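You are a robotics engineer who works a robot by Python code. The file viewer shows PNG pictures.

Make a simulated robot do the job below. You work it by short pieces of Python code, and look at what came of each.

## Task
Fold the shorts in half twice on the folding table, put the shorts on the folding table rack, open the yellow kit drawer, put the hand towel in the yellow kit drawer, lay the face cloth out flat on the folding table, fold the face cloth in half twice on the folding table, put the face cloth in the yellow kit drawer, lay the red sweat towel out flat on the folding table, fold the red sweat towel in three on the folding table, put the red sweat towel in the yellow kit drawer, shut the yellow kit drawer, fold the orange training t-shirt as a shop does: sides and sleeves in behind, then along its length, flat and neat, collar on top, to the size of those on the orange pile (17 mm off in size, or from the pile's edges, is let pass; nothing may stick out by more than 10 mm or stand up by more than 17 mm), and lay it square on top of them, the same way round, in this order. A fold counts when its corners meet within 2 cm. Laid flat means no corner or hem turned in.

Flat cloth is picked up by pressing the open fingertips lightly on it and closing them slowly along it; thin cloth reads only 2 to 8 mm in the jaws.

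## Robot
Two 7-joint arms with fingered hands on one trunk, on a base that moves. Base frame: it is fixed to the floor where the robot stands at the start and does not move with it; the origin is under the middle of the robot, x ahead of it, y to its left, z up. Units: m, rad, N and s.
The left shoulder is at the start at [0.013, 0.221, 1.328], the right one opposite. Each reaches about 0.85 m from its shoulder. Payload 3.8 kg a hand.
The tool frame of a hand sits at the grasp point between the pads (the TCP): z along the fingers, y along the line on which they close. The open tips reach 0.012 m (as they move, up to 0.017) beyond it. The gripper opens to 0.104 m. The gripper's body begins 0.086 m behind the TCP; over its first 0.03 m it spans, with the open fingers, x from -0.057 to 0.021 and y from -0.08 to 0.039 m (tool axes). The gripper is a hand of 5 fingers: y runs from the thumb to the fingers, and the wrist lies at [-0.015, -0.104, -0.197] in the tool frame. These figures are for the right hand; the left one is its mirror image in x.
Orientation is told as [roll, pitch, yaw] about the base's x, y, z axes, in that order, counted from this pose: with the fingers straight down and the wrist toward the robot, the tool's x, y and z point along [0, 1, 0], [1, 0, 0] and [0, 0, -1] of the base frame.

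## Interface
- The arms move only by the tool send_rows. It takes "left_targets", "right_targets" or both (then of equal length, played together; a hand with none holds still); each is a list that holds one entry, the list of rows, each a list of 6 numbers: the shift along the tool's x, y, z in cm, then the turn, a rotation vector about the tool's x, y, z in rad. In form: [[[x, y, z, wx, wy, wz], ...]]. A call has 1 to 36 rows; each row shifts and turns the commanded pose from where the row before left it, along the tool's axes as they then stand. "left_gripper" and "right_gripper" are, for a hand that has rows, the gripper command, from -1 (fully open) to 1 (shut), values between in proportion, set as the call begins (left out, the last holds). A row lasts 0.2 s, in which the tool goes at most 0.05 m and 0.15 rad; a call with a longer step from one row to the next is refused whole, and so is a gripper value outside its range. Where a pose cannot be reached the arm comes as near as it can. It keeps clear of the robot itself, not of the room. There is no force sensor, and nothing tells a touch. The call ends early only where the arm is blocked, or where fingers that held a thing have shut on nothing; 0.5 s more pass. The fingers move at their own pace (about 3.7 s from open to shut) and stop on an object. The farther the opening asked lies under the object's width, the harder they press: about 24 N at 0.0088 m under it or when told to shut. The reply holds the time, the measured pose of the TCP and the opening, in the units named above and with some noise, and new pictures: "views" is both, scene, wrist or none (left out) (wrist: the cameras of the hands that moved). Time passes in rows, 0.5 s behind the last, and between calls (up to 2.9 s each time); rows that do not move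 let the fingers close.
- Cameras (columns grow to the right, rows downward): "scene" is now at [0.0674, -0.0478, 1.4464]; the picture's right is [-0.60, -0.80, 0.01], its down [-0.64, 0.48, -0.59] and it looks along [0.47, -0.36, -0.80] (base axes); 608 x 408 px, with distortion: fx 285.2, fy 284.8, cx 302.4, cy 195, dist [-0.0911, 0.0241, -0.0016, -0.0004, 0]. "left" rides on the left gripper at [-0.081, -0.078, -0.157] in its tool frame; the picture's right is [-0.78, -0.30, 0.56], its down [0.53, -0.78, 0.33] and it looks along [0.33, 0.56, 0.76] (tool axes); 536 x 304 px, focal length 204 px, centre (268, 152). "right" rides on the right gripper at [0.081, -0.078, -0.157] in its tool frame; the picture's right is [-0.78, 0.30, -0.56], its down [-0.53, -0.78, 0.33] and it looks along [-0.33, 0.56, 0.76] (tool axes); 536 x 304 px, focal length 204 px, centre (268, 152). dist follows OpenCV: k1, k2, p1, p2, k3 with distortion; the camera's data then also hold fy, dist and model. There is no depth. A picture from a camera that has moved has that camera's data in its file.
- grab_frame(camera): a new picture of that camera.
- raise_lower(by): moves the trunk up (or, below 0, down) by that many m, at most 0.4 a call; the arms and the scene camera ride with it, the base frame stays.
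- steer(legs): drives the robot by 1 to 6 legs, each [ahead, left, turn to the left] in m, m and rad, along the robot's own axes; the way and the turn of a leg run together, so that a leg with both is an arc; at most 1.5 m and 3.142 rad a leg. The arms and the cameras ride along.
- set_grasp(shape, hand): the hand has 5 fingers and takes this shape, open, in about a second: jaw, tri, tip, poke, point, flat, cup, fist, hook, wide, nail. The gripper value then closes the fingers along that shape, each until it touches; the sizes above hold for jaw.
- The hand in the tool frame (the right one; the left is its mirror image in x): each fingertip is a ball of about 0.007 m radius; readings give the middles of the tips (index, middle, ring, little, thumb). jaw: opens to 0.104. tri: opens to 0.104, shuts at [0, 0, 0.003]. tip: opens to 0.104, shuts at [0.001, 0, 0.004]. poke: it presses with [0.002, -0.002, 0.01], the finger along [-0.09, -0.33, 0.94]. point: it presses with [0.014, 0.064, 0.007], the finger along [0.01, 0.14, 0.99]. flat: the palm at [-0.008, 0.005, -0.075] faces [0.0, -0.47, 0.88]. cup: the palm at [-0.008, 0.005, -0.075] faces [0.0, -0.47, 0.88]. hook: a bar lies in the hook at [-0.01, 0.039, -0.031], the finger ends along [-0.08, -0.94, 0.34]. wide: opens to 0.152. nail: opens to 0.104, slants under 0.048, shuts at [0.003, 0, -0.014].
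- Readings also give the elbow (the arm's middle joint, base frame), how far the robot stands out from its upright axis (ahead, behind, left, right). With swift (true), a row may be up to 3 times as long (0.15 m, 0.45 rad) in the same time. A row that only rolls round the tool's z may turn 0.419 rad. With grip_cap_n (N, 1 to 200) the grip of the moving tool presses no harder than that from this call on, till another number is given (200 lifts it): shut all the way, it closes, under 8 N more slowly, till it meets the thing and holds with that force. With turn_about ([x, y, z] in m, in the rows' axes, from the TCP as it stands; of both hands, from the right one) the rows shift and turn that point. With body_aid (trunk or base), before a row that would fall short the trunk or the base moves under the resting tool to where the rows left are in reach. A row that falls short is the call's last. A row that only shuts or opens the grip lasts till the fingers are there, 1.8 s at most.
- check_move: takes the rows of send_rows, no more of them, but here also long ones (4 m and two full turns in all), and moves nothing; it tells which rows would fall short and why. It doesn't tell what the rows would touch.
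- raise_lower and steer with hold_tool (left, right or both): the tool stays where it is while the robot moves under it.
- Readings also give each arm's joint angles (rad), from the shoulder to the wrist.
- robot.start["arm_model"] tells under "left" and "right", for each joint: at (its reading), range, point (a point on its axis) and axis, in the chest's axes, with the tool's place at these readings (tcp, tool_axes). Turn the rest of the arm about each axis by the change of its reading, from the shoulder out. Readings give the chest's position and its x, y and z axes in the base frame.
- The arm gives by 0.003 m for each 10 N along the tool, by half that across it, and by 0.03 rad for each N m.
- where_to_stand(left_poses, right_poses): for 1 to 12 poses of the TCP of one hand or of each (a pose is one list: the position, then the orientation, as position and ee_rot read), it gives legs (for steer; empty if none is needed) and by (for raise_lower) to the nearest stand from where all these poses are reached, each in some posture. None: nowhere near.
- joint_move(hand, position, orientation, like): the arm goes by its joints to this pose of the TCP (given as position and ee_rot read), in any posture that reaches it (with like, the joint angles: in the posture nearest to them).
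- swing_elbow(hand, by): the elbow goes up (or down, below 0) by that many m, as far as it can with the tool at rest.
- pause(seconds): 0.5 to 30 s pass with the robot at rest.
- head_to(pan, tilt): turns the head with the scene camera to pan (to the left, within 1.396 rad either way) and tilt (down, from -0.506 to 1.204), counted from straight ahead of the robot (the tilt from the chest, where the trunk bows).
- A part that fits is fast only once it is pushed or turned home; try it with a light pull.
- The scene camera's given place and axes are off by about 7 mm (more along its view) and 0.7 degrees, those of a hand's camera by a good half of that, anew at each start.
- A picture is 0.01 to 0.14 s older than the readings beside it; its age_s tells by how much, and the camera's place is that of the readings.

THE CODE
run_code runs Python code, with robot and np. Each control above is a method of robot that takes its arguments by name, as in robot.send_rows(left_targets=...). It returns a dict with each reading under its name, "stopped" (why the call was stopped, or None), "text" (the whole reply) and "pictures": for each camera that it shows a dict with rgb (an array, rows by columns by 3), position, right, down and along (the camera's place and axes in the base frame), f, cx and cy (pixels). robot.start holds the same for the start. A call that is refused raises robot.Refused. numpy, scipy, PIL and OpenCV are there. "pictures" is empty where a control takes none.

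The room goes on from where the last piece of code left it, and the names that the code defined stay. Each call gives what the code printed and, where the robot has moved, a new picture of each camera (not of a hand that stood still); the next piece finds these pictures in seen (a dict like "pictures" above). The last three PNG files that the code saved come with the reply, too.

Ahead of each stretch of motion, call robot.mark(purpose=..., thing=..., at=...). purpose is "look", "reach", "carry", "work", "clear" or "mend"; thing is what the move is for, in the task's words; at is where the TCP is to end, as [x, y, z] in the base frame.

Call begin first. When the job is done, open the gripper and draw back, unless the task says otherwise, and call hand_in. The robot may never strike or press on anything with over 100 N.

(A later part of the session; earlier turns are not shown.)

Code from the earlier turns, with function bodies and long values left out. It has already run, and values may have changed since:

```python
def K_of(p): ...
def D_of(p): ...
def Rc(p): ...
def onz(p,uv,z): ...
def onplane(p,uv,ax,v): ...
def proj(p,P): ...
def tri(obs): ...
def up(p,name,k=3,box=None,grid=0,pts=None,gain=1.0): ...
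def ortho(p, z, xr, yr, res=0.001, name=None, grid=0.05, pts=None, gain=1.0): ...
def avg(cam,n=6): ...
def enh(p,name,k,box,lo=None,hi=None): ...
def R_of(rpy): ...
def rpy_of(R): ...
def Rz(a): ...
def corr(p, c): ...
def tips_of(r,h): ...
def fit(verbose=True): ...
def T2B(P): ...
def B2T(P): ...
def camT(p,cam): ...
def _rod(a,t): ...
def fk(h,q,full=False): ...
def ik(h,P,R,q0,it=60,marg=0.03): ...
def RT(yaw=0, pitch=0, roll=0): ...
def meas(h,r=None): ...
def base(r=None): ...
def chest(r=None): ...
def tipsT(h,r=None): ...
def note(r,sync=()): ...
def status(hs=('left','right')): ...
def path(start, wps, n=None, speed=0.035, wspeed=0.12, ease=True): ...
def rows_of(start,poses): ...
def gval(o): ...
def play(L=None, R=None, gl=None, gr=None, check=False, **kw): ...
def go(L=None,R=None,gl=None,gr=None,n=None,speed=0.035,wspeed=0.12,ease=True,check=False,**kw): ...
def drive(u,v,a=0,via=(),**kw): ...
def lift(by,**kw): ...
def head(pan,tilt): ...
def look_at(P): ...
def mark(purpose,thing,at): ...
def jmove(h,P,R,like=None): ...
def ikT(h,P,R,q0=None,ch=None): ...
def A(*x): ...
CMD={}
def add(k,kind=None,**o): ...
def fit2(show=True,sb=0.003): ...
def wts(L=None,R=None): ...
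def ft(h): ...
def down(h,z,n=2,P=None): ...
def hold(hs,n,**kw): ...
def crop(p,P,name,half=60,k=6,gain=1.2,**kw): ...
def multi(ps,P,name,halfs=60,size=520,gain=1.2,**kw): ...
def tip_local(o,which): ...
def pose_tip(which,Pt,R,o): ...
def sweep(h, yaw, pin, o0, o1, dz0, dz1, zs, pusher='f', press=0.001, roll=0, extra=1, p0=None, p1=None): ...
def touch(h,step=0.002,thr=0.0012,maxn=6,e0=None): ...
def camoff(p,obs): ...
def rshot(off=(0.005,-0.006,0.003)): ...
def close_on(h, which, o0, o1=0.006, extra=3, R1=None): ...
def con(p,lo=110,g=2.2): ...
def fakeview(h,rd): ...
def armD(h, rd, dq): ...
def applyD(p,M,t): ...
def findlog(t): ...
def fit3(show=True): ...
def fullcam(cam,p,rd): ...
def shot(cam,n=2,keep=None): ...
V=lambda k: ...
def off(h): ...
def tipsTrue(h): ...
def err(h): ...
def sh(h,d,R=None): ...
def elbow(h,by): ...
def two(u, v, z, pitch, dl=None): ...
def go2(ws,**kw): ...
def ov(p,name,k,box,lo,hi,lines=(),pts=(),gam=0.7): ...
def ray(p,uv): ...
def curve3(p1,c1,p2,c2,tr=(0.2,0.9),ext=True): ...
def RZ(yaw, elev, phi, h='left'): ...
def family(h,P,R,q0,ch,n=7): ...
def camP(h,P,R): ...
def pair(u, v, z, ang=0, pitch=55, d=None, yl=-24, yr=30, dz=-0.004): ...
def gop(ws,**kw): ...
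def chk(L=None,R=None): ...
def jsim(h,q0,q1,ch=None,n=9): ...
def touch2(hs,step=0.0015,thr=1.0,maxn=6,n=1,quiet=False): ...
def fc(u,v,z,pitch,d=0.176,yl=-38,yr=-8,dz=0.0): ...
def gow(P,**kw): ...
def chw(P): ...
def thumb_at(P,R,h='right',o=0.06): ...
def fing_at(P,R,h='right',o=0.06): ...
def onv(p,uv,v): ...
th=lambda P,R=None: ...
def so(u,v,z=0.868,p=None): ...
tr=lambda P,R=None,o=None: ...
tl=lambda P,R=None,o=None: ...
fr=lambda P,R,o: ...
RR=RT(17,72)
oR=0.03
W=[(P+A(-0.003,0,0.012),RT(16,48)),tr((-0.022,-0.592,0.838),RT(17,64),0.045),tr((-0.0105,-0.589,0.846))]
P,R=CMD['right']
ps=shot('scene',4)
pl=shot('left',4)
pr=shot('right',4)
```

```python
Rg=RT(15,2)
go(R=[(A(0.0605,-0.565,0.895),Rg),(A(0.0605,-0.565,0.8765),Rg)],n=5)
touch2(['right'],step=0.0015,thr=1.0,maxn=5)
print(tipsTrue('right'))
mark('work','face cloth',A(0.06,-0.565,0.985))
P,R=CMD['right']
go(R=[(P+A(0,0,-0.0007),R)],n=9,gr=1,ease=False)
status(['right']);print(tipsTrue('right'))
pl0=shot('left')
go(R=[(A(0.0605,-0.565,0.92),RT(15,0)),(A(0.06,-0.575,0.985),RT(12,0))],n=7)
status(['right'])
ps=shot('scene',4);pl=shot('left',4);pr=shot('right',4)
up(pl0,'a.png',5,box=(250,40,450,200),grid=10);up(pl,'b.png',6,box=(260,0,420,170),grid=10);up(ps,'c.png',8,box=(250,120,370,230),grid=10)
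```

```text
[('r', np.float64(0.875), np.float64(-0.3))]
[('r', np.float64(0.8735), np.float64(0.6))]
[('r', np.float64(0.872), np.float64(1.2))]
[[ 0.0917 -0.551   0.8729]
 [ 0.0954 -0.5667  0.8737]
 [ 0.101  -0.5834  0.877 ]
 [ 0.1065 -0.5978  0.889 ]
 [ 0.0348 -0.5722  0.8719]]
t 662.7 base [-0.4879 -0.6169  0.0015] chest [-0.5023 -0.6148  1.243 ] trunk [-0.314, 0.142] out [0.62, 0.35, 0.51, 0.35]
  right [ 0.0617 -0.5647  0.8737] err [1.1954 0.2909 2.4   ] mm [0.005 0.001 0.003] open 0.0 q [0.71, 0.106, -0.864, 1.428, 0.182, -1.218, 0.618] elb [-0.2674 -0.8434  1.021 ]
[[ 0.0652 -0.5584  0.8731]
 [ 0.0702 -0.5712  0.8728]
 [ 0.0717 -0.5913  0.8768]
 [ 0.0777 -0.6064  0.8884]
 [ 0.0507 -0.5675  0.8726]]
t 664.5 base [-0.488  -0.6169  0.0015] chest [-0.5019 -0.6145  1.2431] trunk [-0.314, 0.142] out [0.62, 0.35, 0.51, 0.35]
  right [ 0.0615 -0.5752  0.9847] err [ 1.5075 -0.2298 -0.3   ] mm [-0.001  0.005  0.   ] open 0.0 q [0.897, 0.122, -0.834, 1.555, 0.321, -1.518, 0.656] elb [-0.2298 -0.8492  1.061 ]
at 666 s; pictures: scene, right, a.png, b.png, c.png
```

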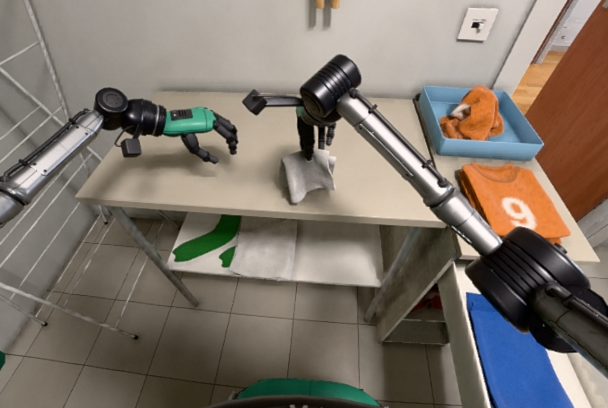

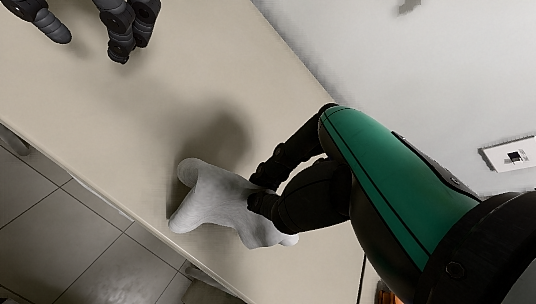

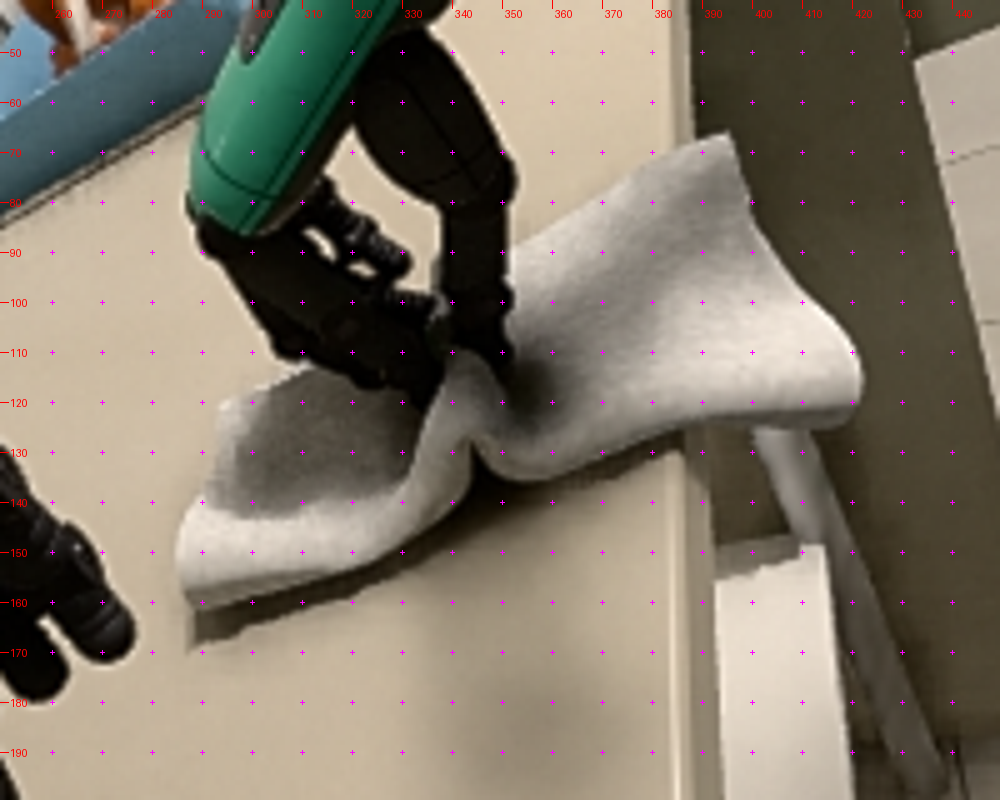

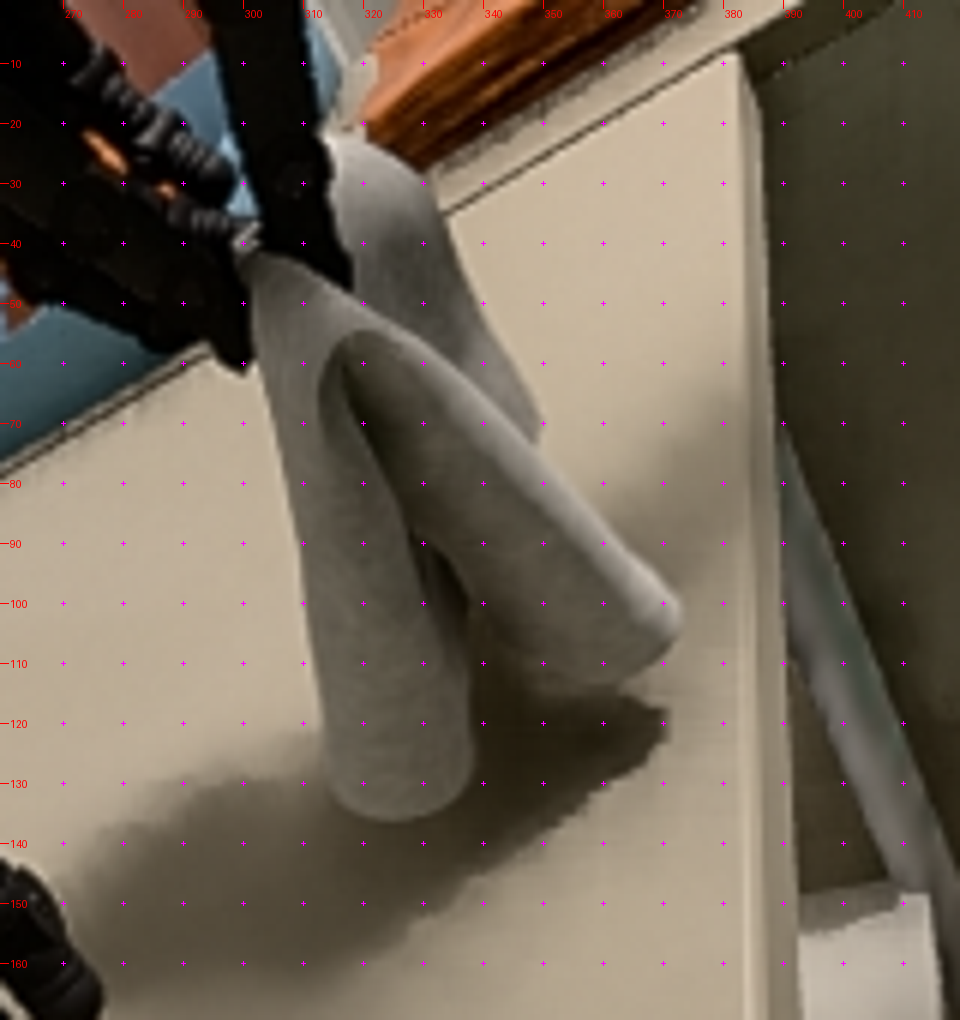

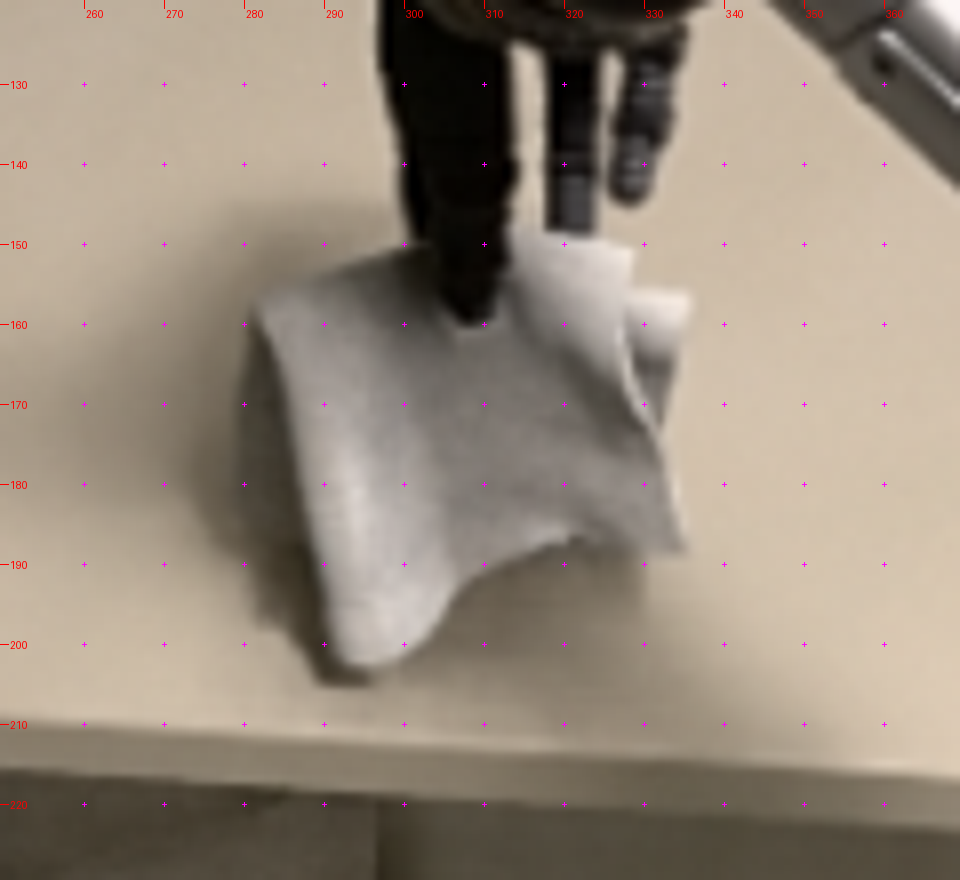

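```python
W=[(A(0.04,-0.63,0.988),RT(5,3)),(A(0.042,-0.65,0.98),RT(0,2)),(A(0.075,-0.65,0.966),RT(0,-2)),(A(0.115,-0.65,0.935),RT(0,-6))]
W2=[(A(0.145,-0.65,0.905),RT(0,-8)),(A(0.158,-0.65,0.892),RT(0,-8))]
ok=chk(R=W+W2)
print(ok)
if ok:
    go(R=W,L=[(A(0.09,-0.44,0.96),RT(-66,20))],speed=0.025)
    ps=shot('scene',4);pl=shot('left',4);pr=shot('right',4)
    up(pr,'a.png',4,box=(130,110,360,304),grid=20);up(pl,'b.png',6,box=(260,20,420,170),grid=10);up(ps,'c.png',8,box=(280,120,400,230),grid=10)
```

```text
every row is in reach
True
at 669 s; pictures: scene, right, left, a.png, b.png, c.png
```

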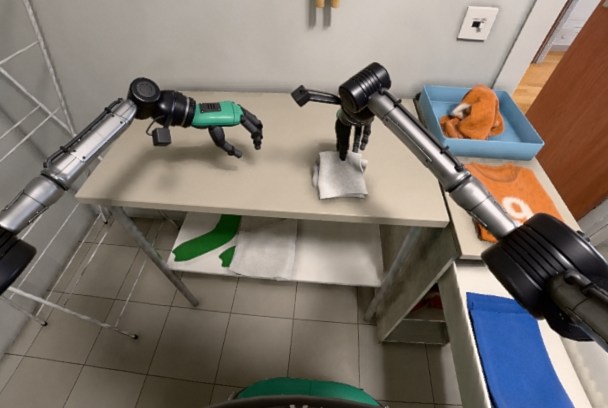

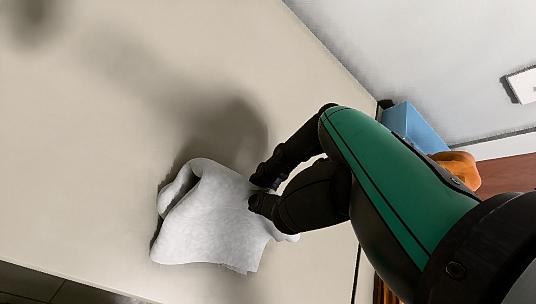

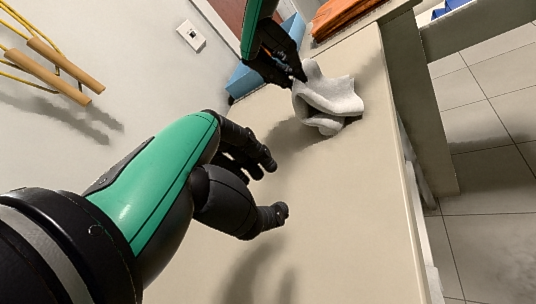

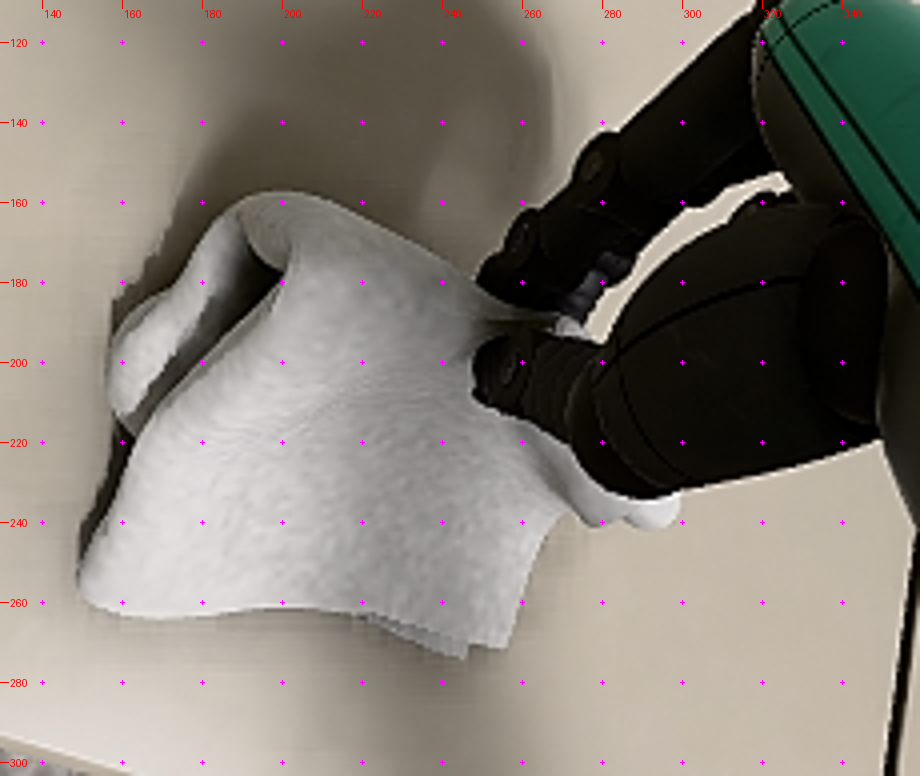

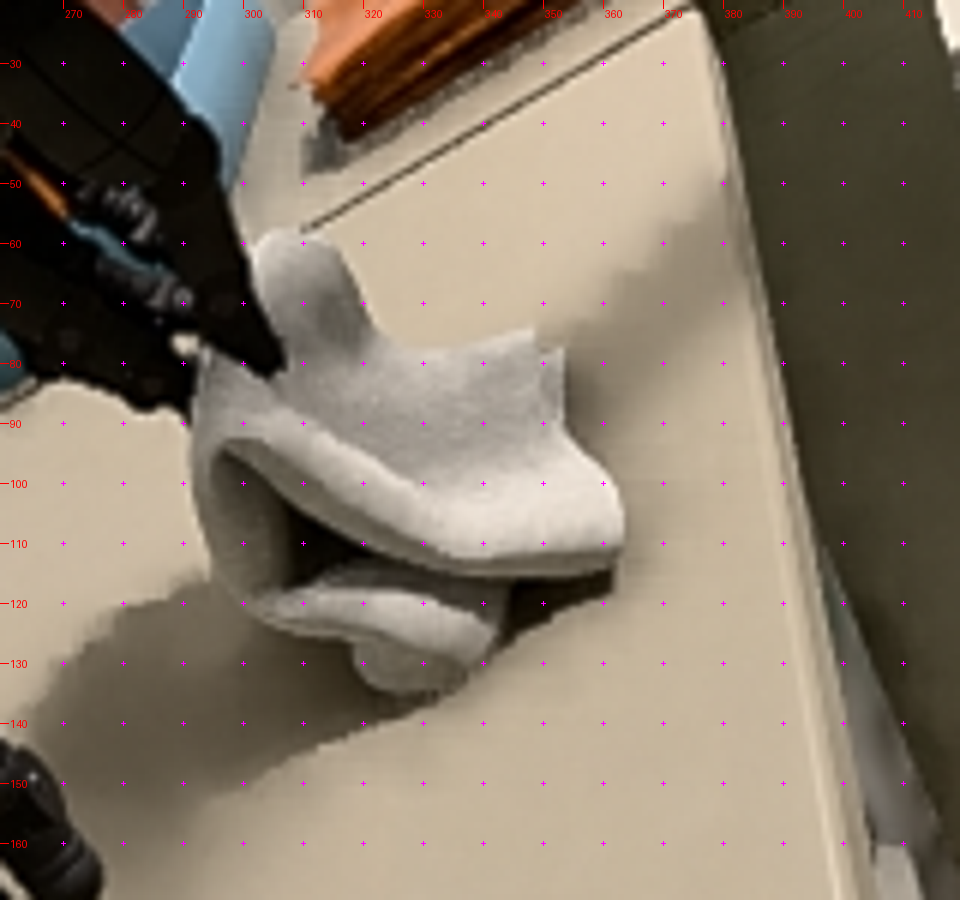

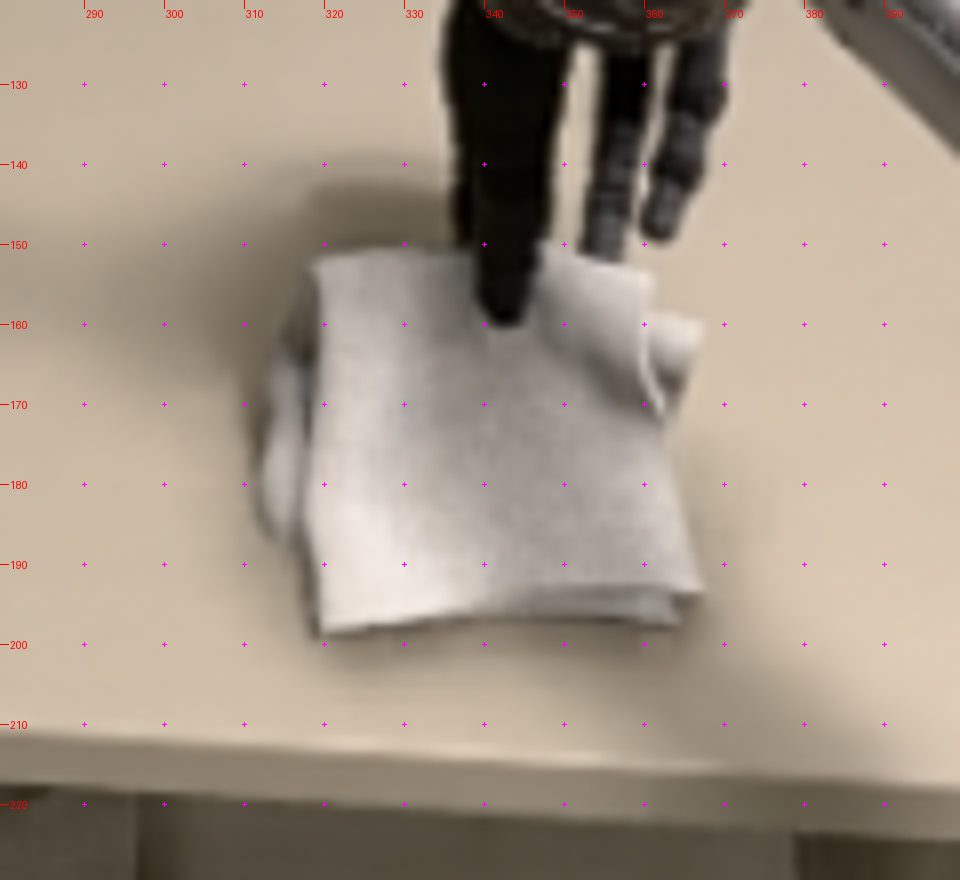

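```python
mark('mend','face cloth',A(0.145,-0.65,0.962))
W=[(A(0.122,-0.65,0.955),RT(0,-8)),(A(0.145,-0.65,0.964),RT(0,-10))]
if chk(R=W):
    go(R=W,n=4)
    ps=shot('scene',4);pl=shot('left',4);pr=shot('right',4)
    up(pr,'a.png',4,box=(130,110,360,304),grid=20);up(pl,'b.png',6,box=(240,10,400,170),grid=10);up(ps,'c.png',8,box=(280,110,400,220),grid=10)
```

```text
every row is in reach
at 670 s; pictures: scene, right, a.png, b.png, c.png
```

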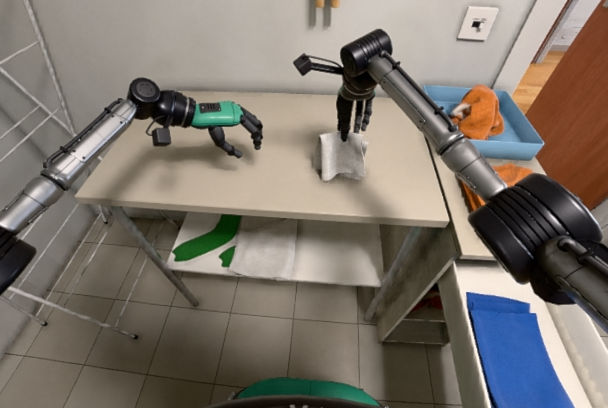

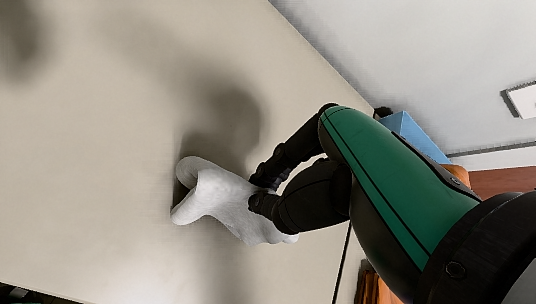

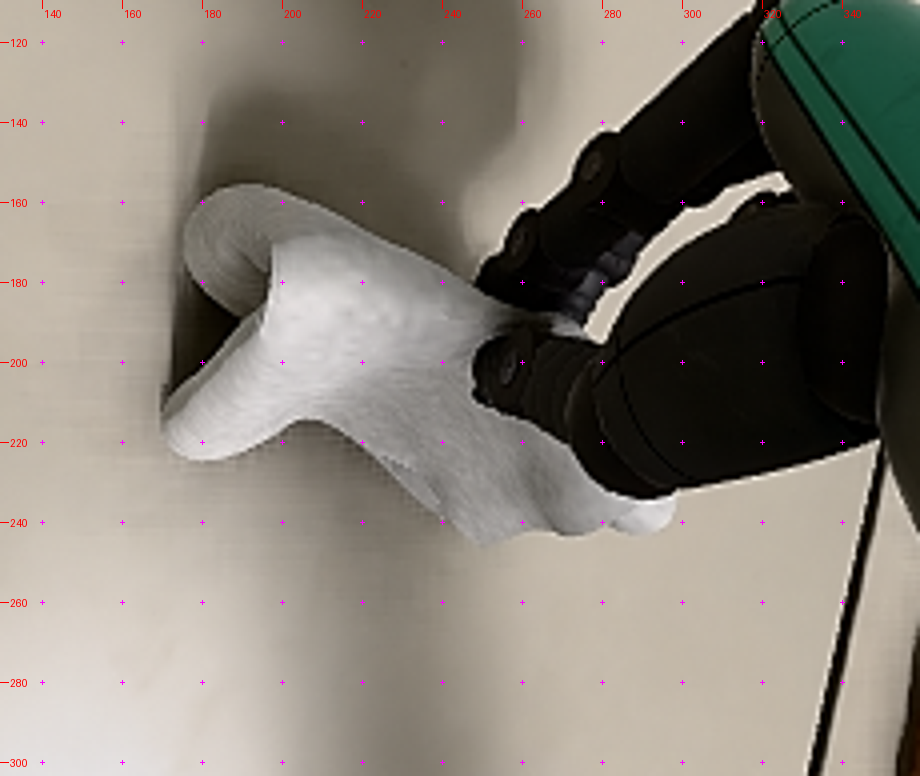

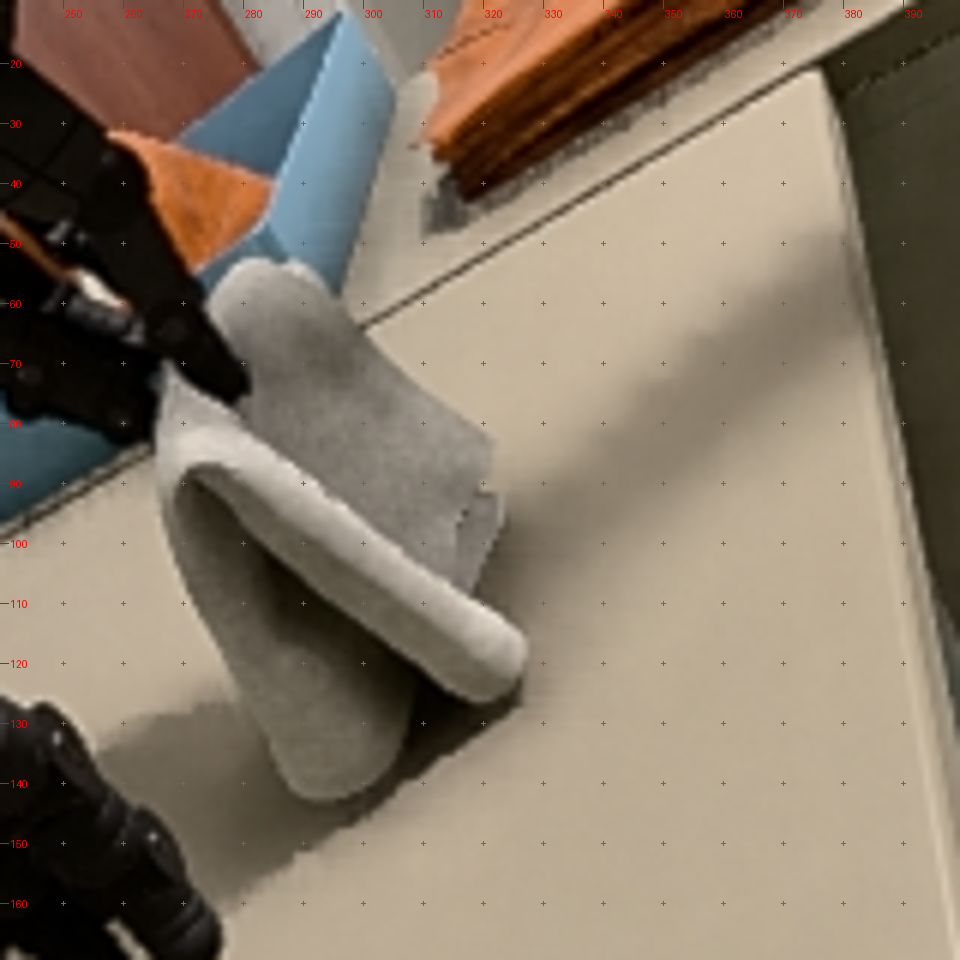

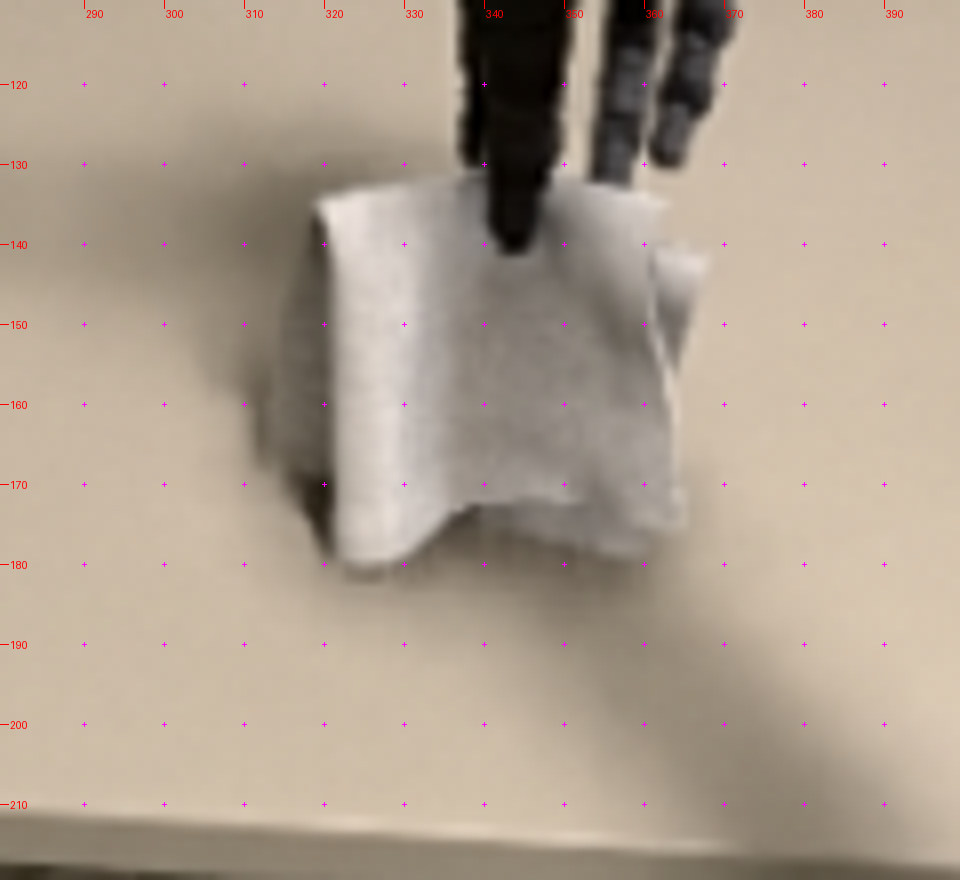

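```python
print(tri([(pl,(293,142)),(ps,(312.5,166))]),tri([(pl,(269,86)),(ps,(319,135))]))
mark('work','face cloth',A(0.255,-0.65,0.89))
drive(-0.375,-0.615,0,hold_tool='both')
W=[(A(0.18,-0.65,0.96),RT(0,-10)),(A(0.21,-0.65,0.946),RT(0,-10)),(A(0.237,-0.65,0.922),RT(0,-10))]
W2=[(A(0.252,-0.65,0.90),RT(0,-10)),(A(0.256,-0.65,0.888),RT(0,-10))]
if chk(R=W+W2):
    go(R=W,L=[(A(0.20,-0.44,0.96),RT(-66,20))],speed=0.02)
    ps=shot('scene',4);pl=shot('left',4);pr=shot('right',4)
    up(pr,'a.png',4,box=(110,110,340,304),grid=20);up(pl,'b.png',6,box=(240,30,400,190),grid=10);up(ps,'c.png',8,box=(280,110,400,220),grid=10)
```

```text
(array([ 0.1493, -0.5842,  0.8664]), [array([2.8, 0.9]), array([ 0.3, -2. ])]) (array([ 0.1266, -0.5973,  0.9763]), [array([-0.4, -0.2]), array([0. , 0.3])])
every row is in reach
at 676 s; pictures: scene, right, left, a.png, b.png, c.png
```

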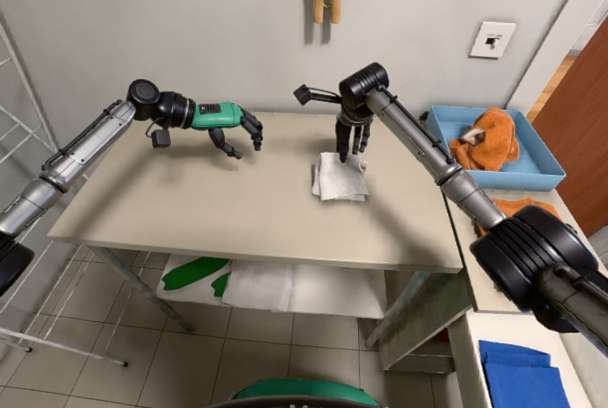

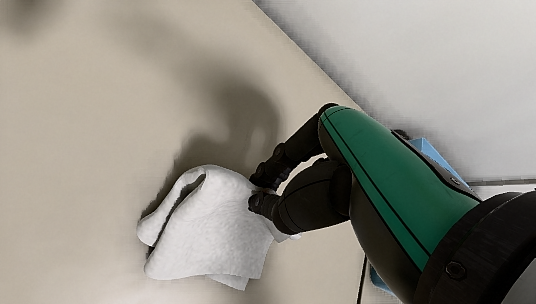

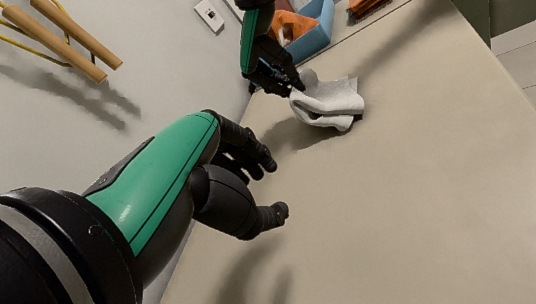

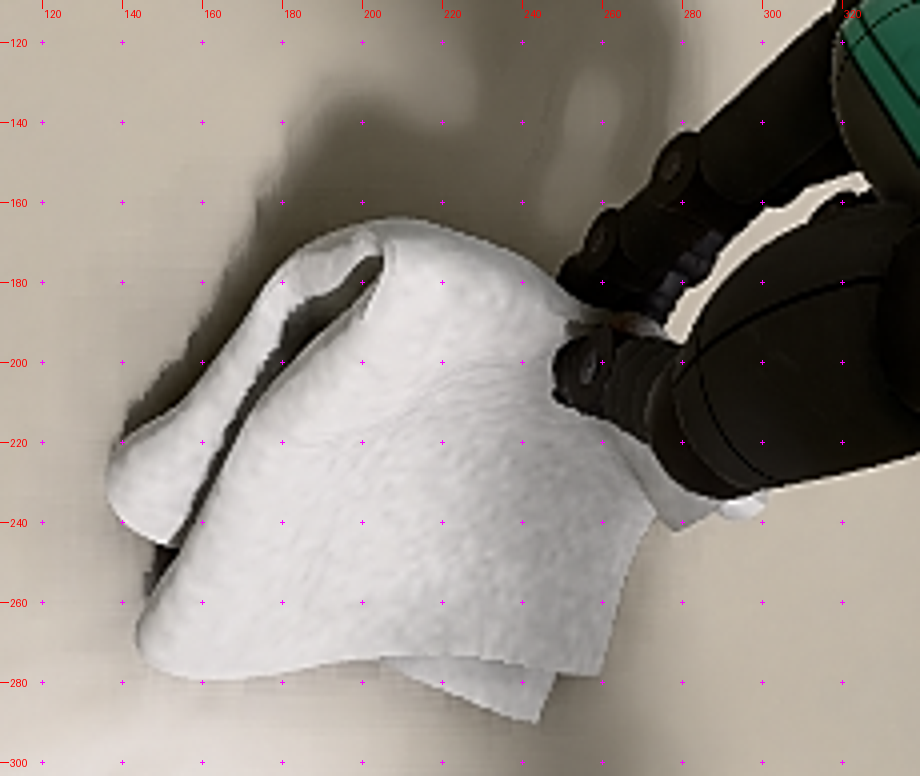

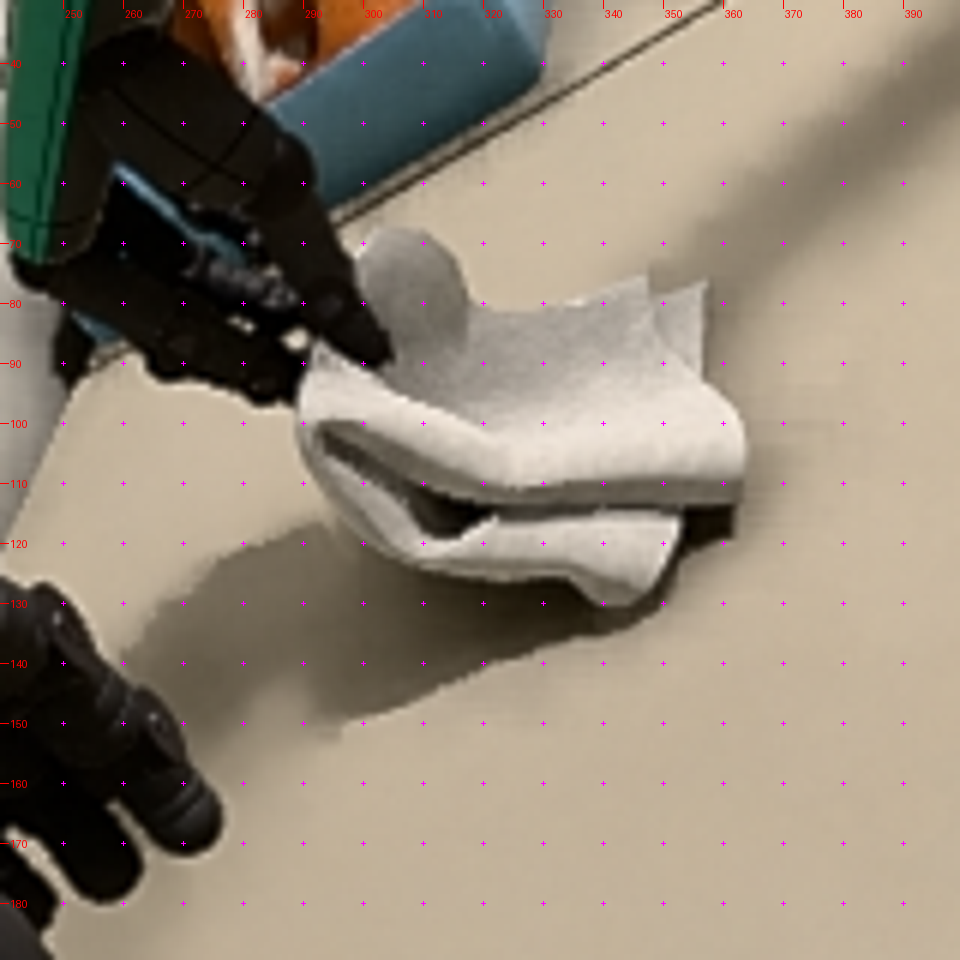

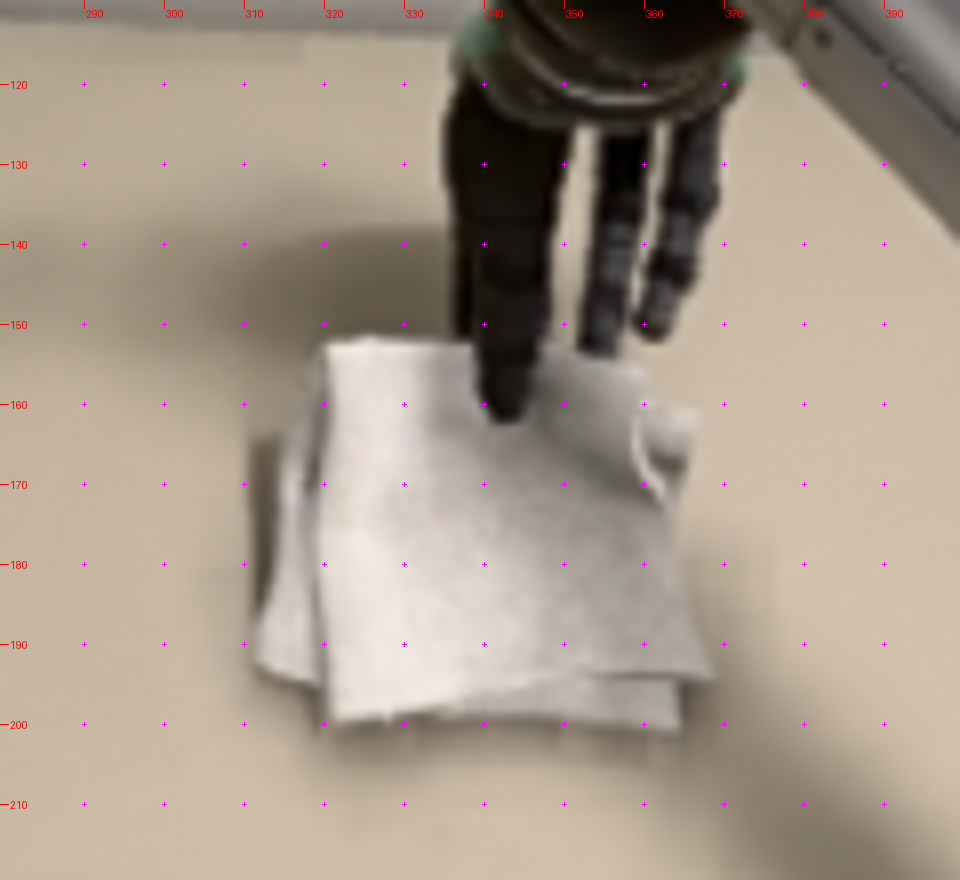

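```python
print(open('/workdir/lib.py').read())
import inspect
print(status(['left','right']))
print(W2)
```

```text
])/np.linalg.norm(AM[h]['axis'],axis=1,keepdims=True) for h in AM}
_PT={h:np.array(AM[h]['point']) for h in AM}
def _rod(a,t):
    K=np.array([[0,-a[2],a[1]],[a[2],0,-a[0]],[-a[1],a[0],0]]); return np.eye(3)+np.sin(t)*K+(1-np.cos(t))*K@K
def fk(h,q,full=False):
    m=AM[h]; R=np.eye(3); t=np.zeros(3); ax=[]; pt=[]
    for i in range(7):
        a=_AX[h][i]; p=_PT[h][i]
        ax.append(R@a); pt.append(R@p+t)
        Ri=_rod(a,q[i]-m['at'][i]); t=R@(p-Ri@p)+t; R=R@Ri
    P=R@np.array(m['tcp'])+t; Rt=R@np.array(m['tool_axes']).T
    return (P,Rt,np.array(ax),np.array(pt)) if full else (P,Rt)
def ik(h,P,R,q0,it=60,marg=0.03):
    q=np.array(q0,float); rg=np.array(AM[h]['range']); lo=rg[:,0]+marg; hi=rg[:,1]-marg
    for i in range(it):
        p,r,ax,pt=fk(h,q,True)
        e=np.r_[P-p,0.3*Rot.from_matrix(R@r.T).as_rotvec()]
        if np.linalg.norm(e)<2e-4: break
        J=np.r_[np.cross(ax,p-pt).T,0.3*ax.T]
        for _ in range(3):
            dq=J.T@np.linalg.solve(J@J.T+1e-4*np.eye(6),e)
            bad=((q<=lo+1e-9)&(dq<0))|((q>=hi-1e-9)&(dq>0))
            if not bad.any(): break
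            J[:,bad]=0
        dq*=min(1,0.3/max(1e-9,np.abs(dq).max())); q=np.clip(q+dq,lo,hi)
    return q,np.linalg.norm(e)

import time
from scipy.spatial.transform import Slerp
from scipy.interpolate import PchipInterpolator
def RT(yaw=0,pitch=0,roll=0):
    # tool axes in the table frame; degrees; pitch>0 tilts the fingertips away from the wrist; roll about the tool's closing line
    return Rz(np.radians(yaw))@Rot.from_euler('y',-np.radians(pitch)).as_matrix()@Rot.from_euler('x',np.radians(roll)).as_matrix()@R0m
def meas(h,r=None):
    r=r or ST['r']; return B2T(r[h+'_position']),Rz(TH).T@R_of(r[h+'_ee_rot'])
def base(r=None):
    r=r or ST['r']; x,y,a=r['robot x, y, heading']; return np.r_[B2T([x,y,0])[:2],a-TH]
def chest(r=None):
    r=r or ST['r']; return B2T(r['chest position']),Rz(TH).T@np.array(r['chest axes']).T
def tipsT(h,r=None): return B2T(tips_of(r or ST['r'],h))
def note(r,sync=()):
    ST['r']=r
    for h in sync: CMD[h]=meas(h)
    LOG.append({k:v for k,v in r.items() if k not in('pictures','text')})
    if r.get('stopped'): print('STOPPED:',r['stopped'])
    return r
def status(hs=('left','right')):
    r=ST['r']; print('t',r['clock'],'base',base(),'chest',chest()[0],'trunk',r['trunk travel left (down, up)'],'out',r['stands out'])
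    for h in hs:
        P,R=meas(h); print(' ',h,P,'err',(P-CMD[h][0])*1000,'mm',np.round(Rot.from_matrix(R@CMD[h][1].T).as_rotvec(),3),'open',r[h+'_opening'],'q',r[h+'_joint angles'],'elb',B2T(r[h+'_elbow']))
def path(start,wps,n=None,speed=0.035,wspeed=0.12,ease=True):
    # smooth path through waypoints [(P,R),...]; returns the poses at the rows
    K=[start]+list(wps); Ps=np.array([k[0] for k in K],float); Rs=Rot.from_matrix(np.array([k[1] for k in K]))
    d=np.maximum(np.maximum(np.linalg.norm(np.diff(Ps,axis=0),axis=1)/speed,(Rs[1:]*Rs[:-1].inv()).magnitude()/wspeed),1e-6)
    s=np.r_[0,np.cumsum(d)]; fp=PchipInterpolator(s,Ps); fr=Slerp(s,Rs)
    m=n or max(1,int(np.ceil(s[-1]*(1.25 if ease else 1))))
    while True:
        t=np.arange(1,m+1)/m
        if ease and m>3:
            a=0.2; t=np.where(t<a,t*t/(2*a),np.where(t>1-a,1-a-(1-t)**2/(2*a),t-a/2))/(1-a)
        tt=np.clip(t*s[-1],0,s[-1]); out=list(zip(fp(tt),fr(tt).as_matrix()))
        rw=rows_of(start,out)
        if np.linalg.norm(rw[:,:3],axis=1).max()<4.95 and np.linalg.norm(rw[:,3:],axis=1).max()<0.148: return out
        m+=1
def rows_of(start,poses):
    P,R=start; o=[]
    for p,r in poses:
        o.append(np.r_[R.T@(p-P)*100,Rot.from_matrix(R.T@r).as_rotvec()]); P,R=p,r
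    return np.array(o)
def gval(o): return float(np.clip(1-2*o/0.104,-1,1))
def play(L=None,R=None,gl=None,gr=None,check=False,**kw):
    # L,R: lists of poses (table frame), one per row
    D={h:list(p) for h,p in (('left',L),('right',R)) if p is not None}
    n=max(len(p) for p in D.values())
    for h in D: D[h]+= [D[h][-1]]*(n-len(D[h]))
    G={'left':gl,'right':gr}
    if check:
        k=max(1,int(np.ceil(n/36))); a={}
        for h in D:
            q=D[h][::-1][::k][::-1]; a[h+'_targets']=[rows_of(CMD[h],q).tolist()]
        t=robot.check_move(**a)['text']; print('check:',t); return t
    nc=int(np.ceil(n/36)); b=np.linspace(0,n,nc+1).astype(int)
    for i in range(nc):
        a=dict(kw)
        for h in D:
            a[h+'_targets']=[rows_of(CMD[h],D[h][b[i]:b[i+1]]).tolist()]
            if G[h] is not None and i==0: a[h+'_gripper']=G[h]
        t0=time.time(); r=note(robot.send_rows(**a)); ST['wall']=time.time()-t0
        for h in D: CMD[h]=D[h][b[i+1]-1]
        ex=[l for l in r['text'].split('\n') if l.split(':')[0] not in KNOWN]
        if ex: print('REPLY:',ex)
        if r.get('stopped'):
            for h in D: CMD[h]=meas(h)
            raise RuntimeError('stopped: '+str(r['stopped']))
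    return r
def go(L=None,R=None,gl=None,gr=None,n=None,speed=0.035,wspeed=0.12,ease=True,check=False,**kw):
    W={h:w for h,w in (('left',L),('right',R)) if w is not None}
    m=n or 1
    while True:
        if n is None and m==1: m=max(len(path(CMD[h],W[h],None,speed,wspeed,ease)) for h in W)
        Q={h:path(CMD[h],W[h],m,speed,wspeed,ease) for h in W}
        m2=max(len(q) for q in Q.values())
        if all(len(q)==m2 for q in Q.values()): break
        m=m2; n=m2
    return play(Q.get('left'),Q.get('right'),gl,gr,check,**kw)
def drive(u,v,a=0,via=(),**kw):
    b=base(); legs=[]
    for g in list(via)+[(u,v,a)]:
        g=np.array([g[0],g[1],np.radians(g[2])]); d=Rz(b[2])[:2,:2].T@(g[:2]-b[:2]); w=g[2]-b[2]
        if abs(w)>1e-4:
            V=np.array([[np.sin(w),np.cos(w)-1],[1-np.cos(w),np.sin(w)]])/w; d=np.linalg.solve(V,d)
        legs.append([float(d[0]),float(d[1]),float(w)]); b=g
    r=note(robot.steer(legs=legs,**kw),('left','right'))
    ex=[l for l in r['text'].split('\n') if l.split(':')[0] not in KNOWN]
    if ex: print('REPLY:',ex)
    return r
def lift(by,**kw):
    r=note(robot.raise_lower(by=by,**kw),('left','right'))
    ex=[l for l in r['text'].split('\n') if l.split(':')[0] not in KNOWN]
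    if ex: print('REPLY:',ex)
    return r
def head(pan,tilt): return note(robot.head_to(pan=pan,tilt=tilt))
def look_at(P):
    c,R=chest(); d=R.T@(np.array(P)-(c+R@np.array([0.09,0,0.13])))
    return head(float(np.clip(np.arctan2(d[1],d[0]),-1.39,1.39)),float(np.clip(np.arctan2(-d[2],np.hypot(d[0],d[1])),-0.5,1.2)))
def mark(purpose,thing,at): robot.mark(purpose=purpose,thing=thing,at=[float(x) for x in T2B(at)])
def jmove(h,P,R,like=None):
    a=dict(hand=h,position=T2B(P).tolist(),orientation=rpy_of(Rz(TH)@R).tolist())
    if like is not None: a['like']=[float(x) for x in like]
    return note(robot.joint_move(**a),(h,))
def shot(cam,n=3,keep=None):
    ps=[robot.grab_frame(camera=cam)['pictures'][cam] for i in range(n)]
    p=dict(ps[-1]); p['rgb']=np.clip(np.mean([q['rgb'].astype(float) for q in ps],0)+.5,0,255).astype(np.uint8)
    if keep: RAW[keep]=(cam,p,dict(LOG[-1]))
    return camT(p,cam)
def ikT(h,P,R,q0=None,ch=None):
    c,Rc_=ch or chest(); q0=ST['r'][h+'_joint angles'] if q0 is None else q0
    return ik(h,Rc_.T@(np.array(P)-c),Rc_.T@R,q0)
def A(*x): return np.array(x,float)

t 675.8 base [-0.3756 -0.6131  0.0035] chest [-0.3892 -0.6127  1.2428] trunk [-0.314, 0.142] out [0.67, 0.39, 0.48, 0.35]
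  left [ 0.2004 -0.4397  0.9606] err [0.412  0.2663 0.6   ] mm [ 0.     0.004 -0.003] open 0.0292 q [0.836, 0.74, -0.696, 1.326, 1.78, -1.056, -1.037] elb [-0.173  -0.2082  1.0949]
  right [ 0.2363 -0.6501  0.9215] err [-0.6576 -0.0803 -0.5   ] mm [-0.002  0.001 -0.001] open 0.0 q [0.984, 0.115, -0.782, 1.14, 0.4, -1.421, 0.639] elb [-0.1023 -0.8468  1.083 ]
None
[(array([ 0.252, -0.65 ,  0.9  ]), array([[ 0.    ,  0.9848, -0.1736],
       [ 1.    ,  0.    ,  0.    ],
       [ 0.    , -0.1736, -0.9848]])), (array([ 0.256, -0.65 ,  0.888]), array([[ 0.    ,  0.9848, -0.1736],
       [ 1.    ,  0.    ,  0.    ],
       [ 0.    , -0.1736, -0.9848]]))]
at 676 s; pictures: none, as the robot has not moved
```

```python
s=open('/workdir/lib.py').read()
ps=shot('scene',4); pl=shot('left',4); pr=shot('right',4)
up(ps,'a.png',2); up(pl,'b.png',2); up(pr,'c.png',2)
```

```text
at 676 s; pictures: a.png, b.png, c.png
```

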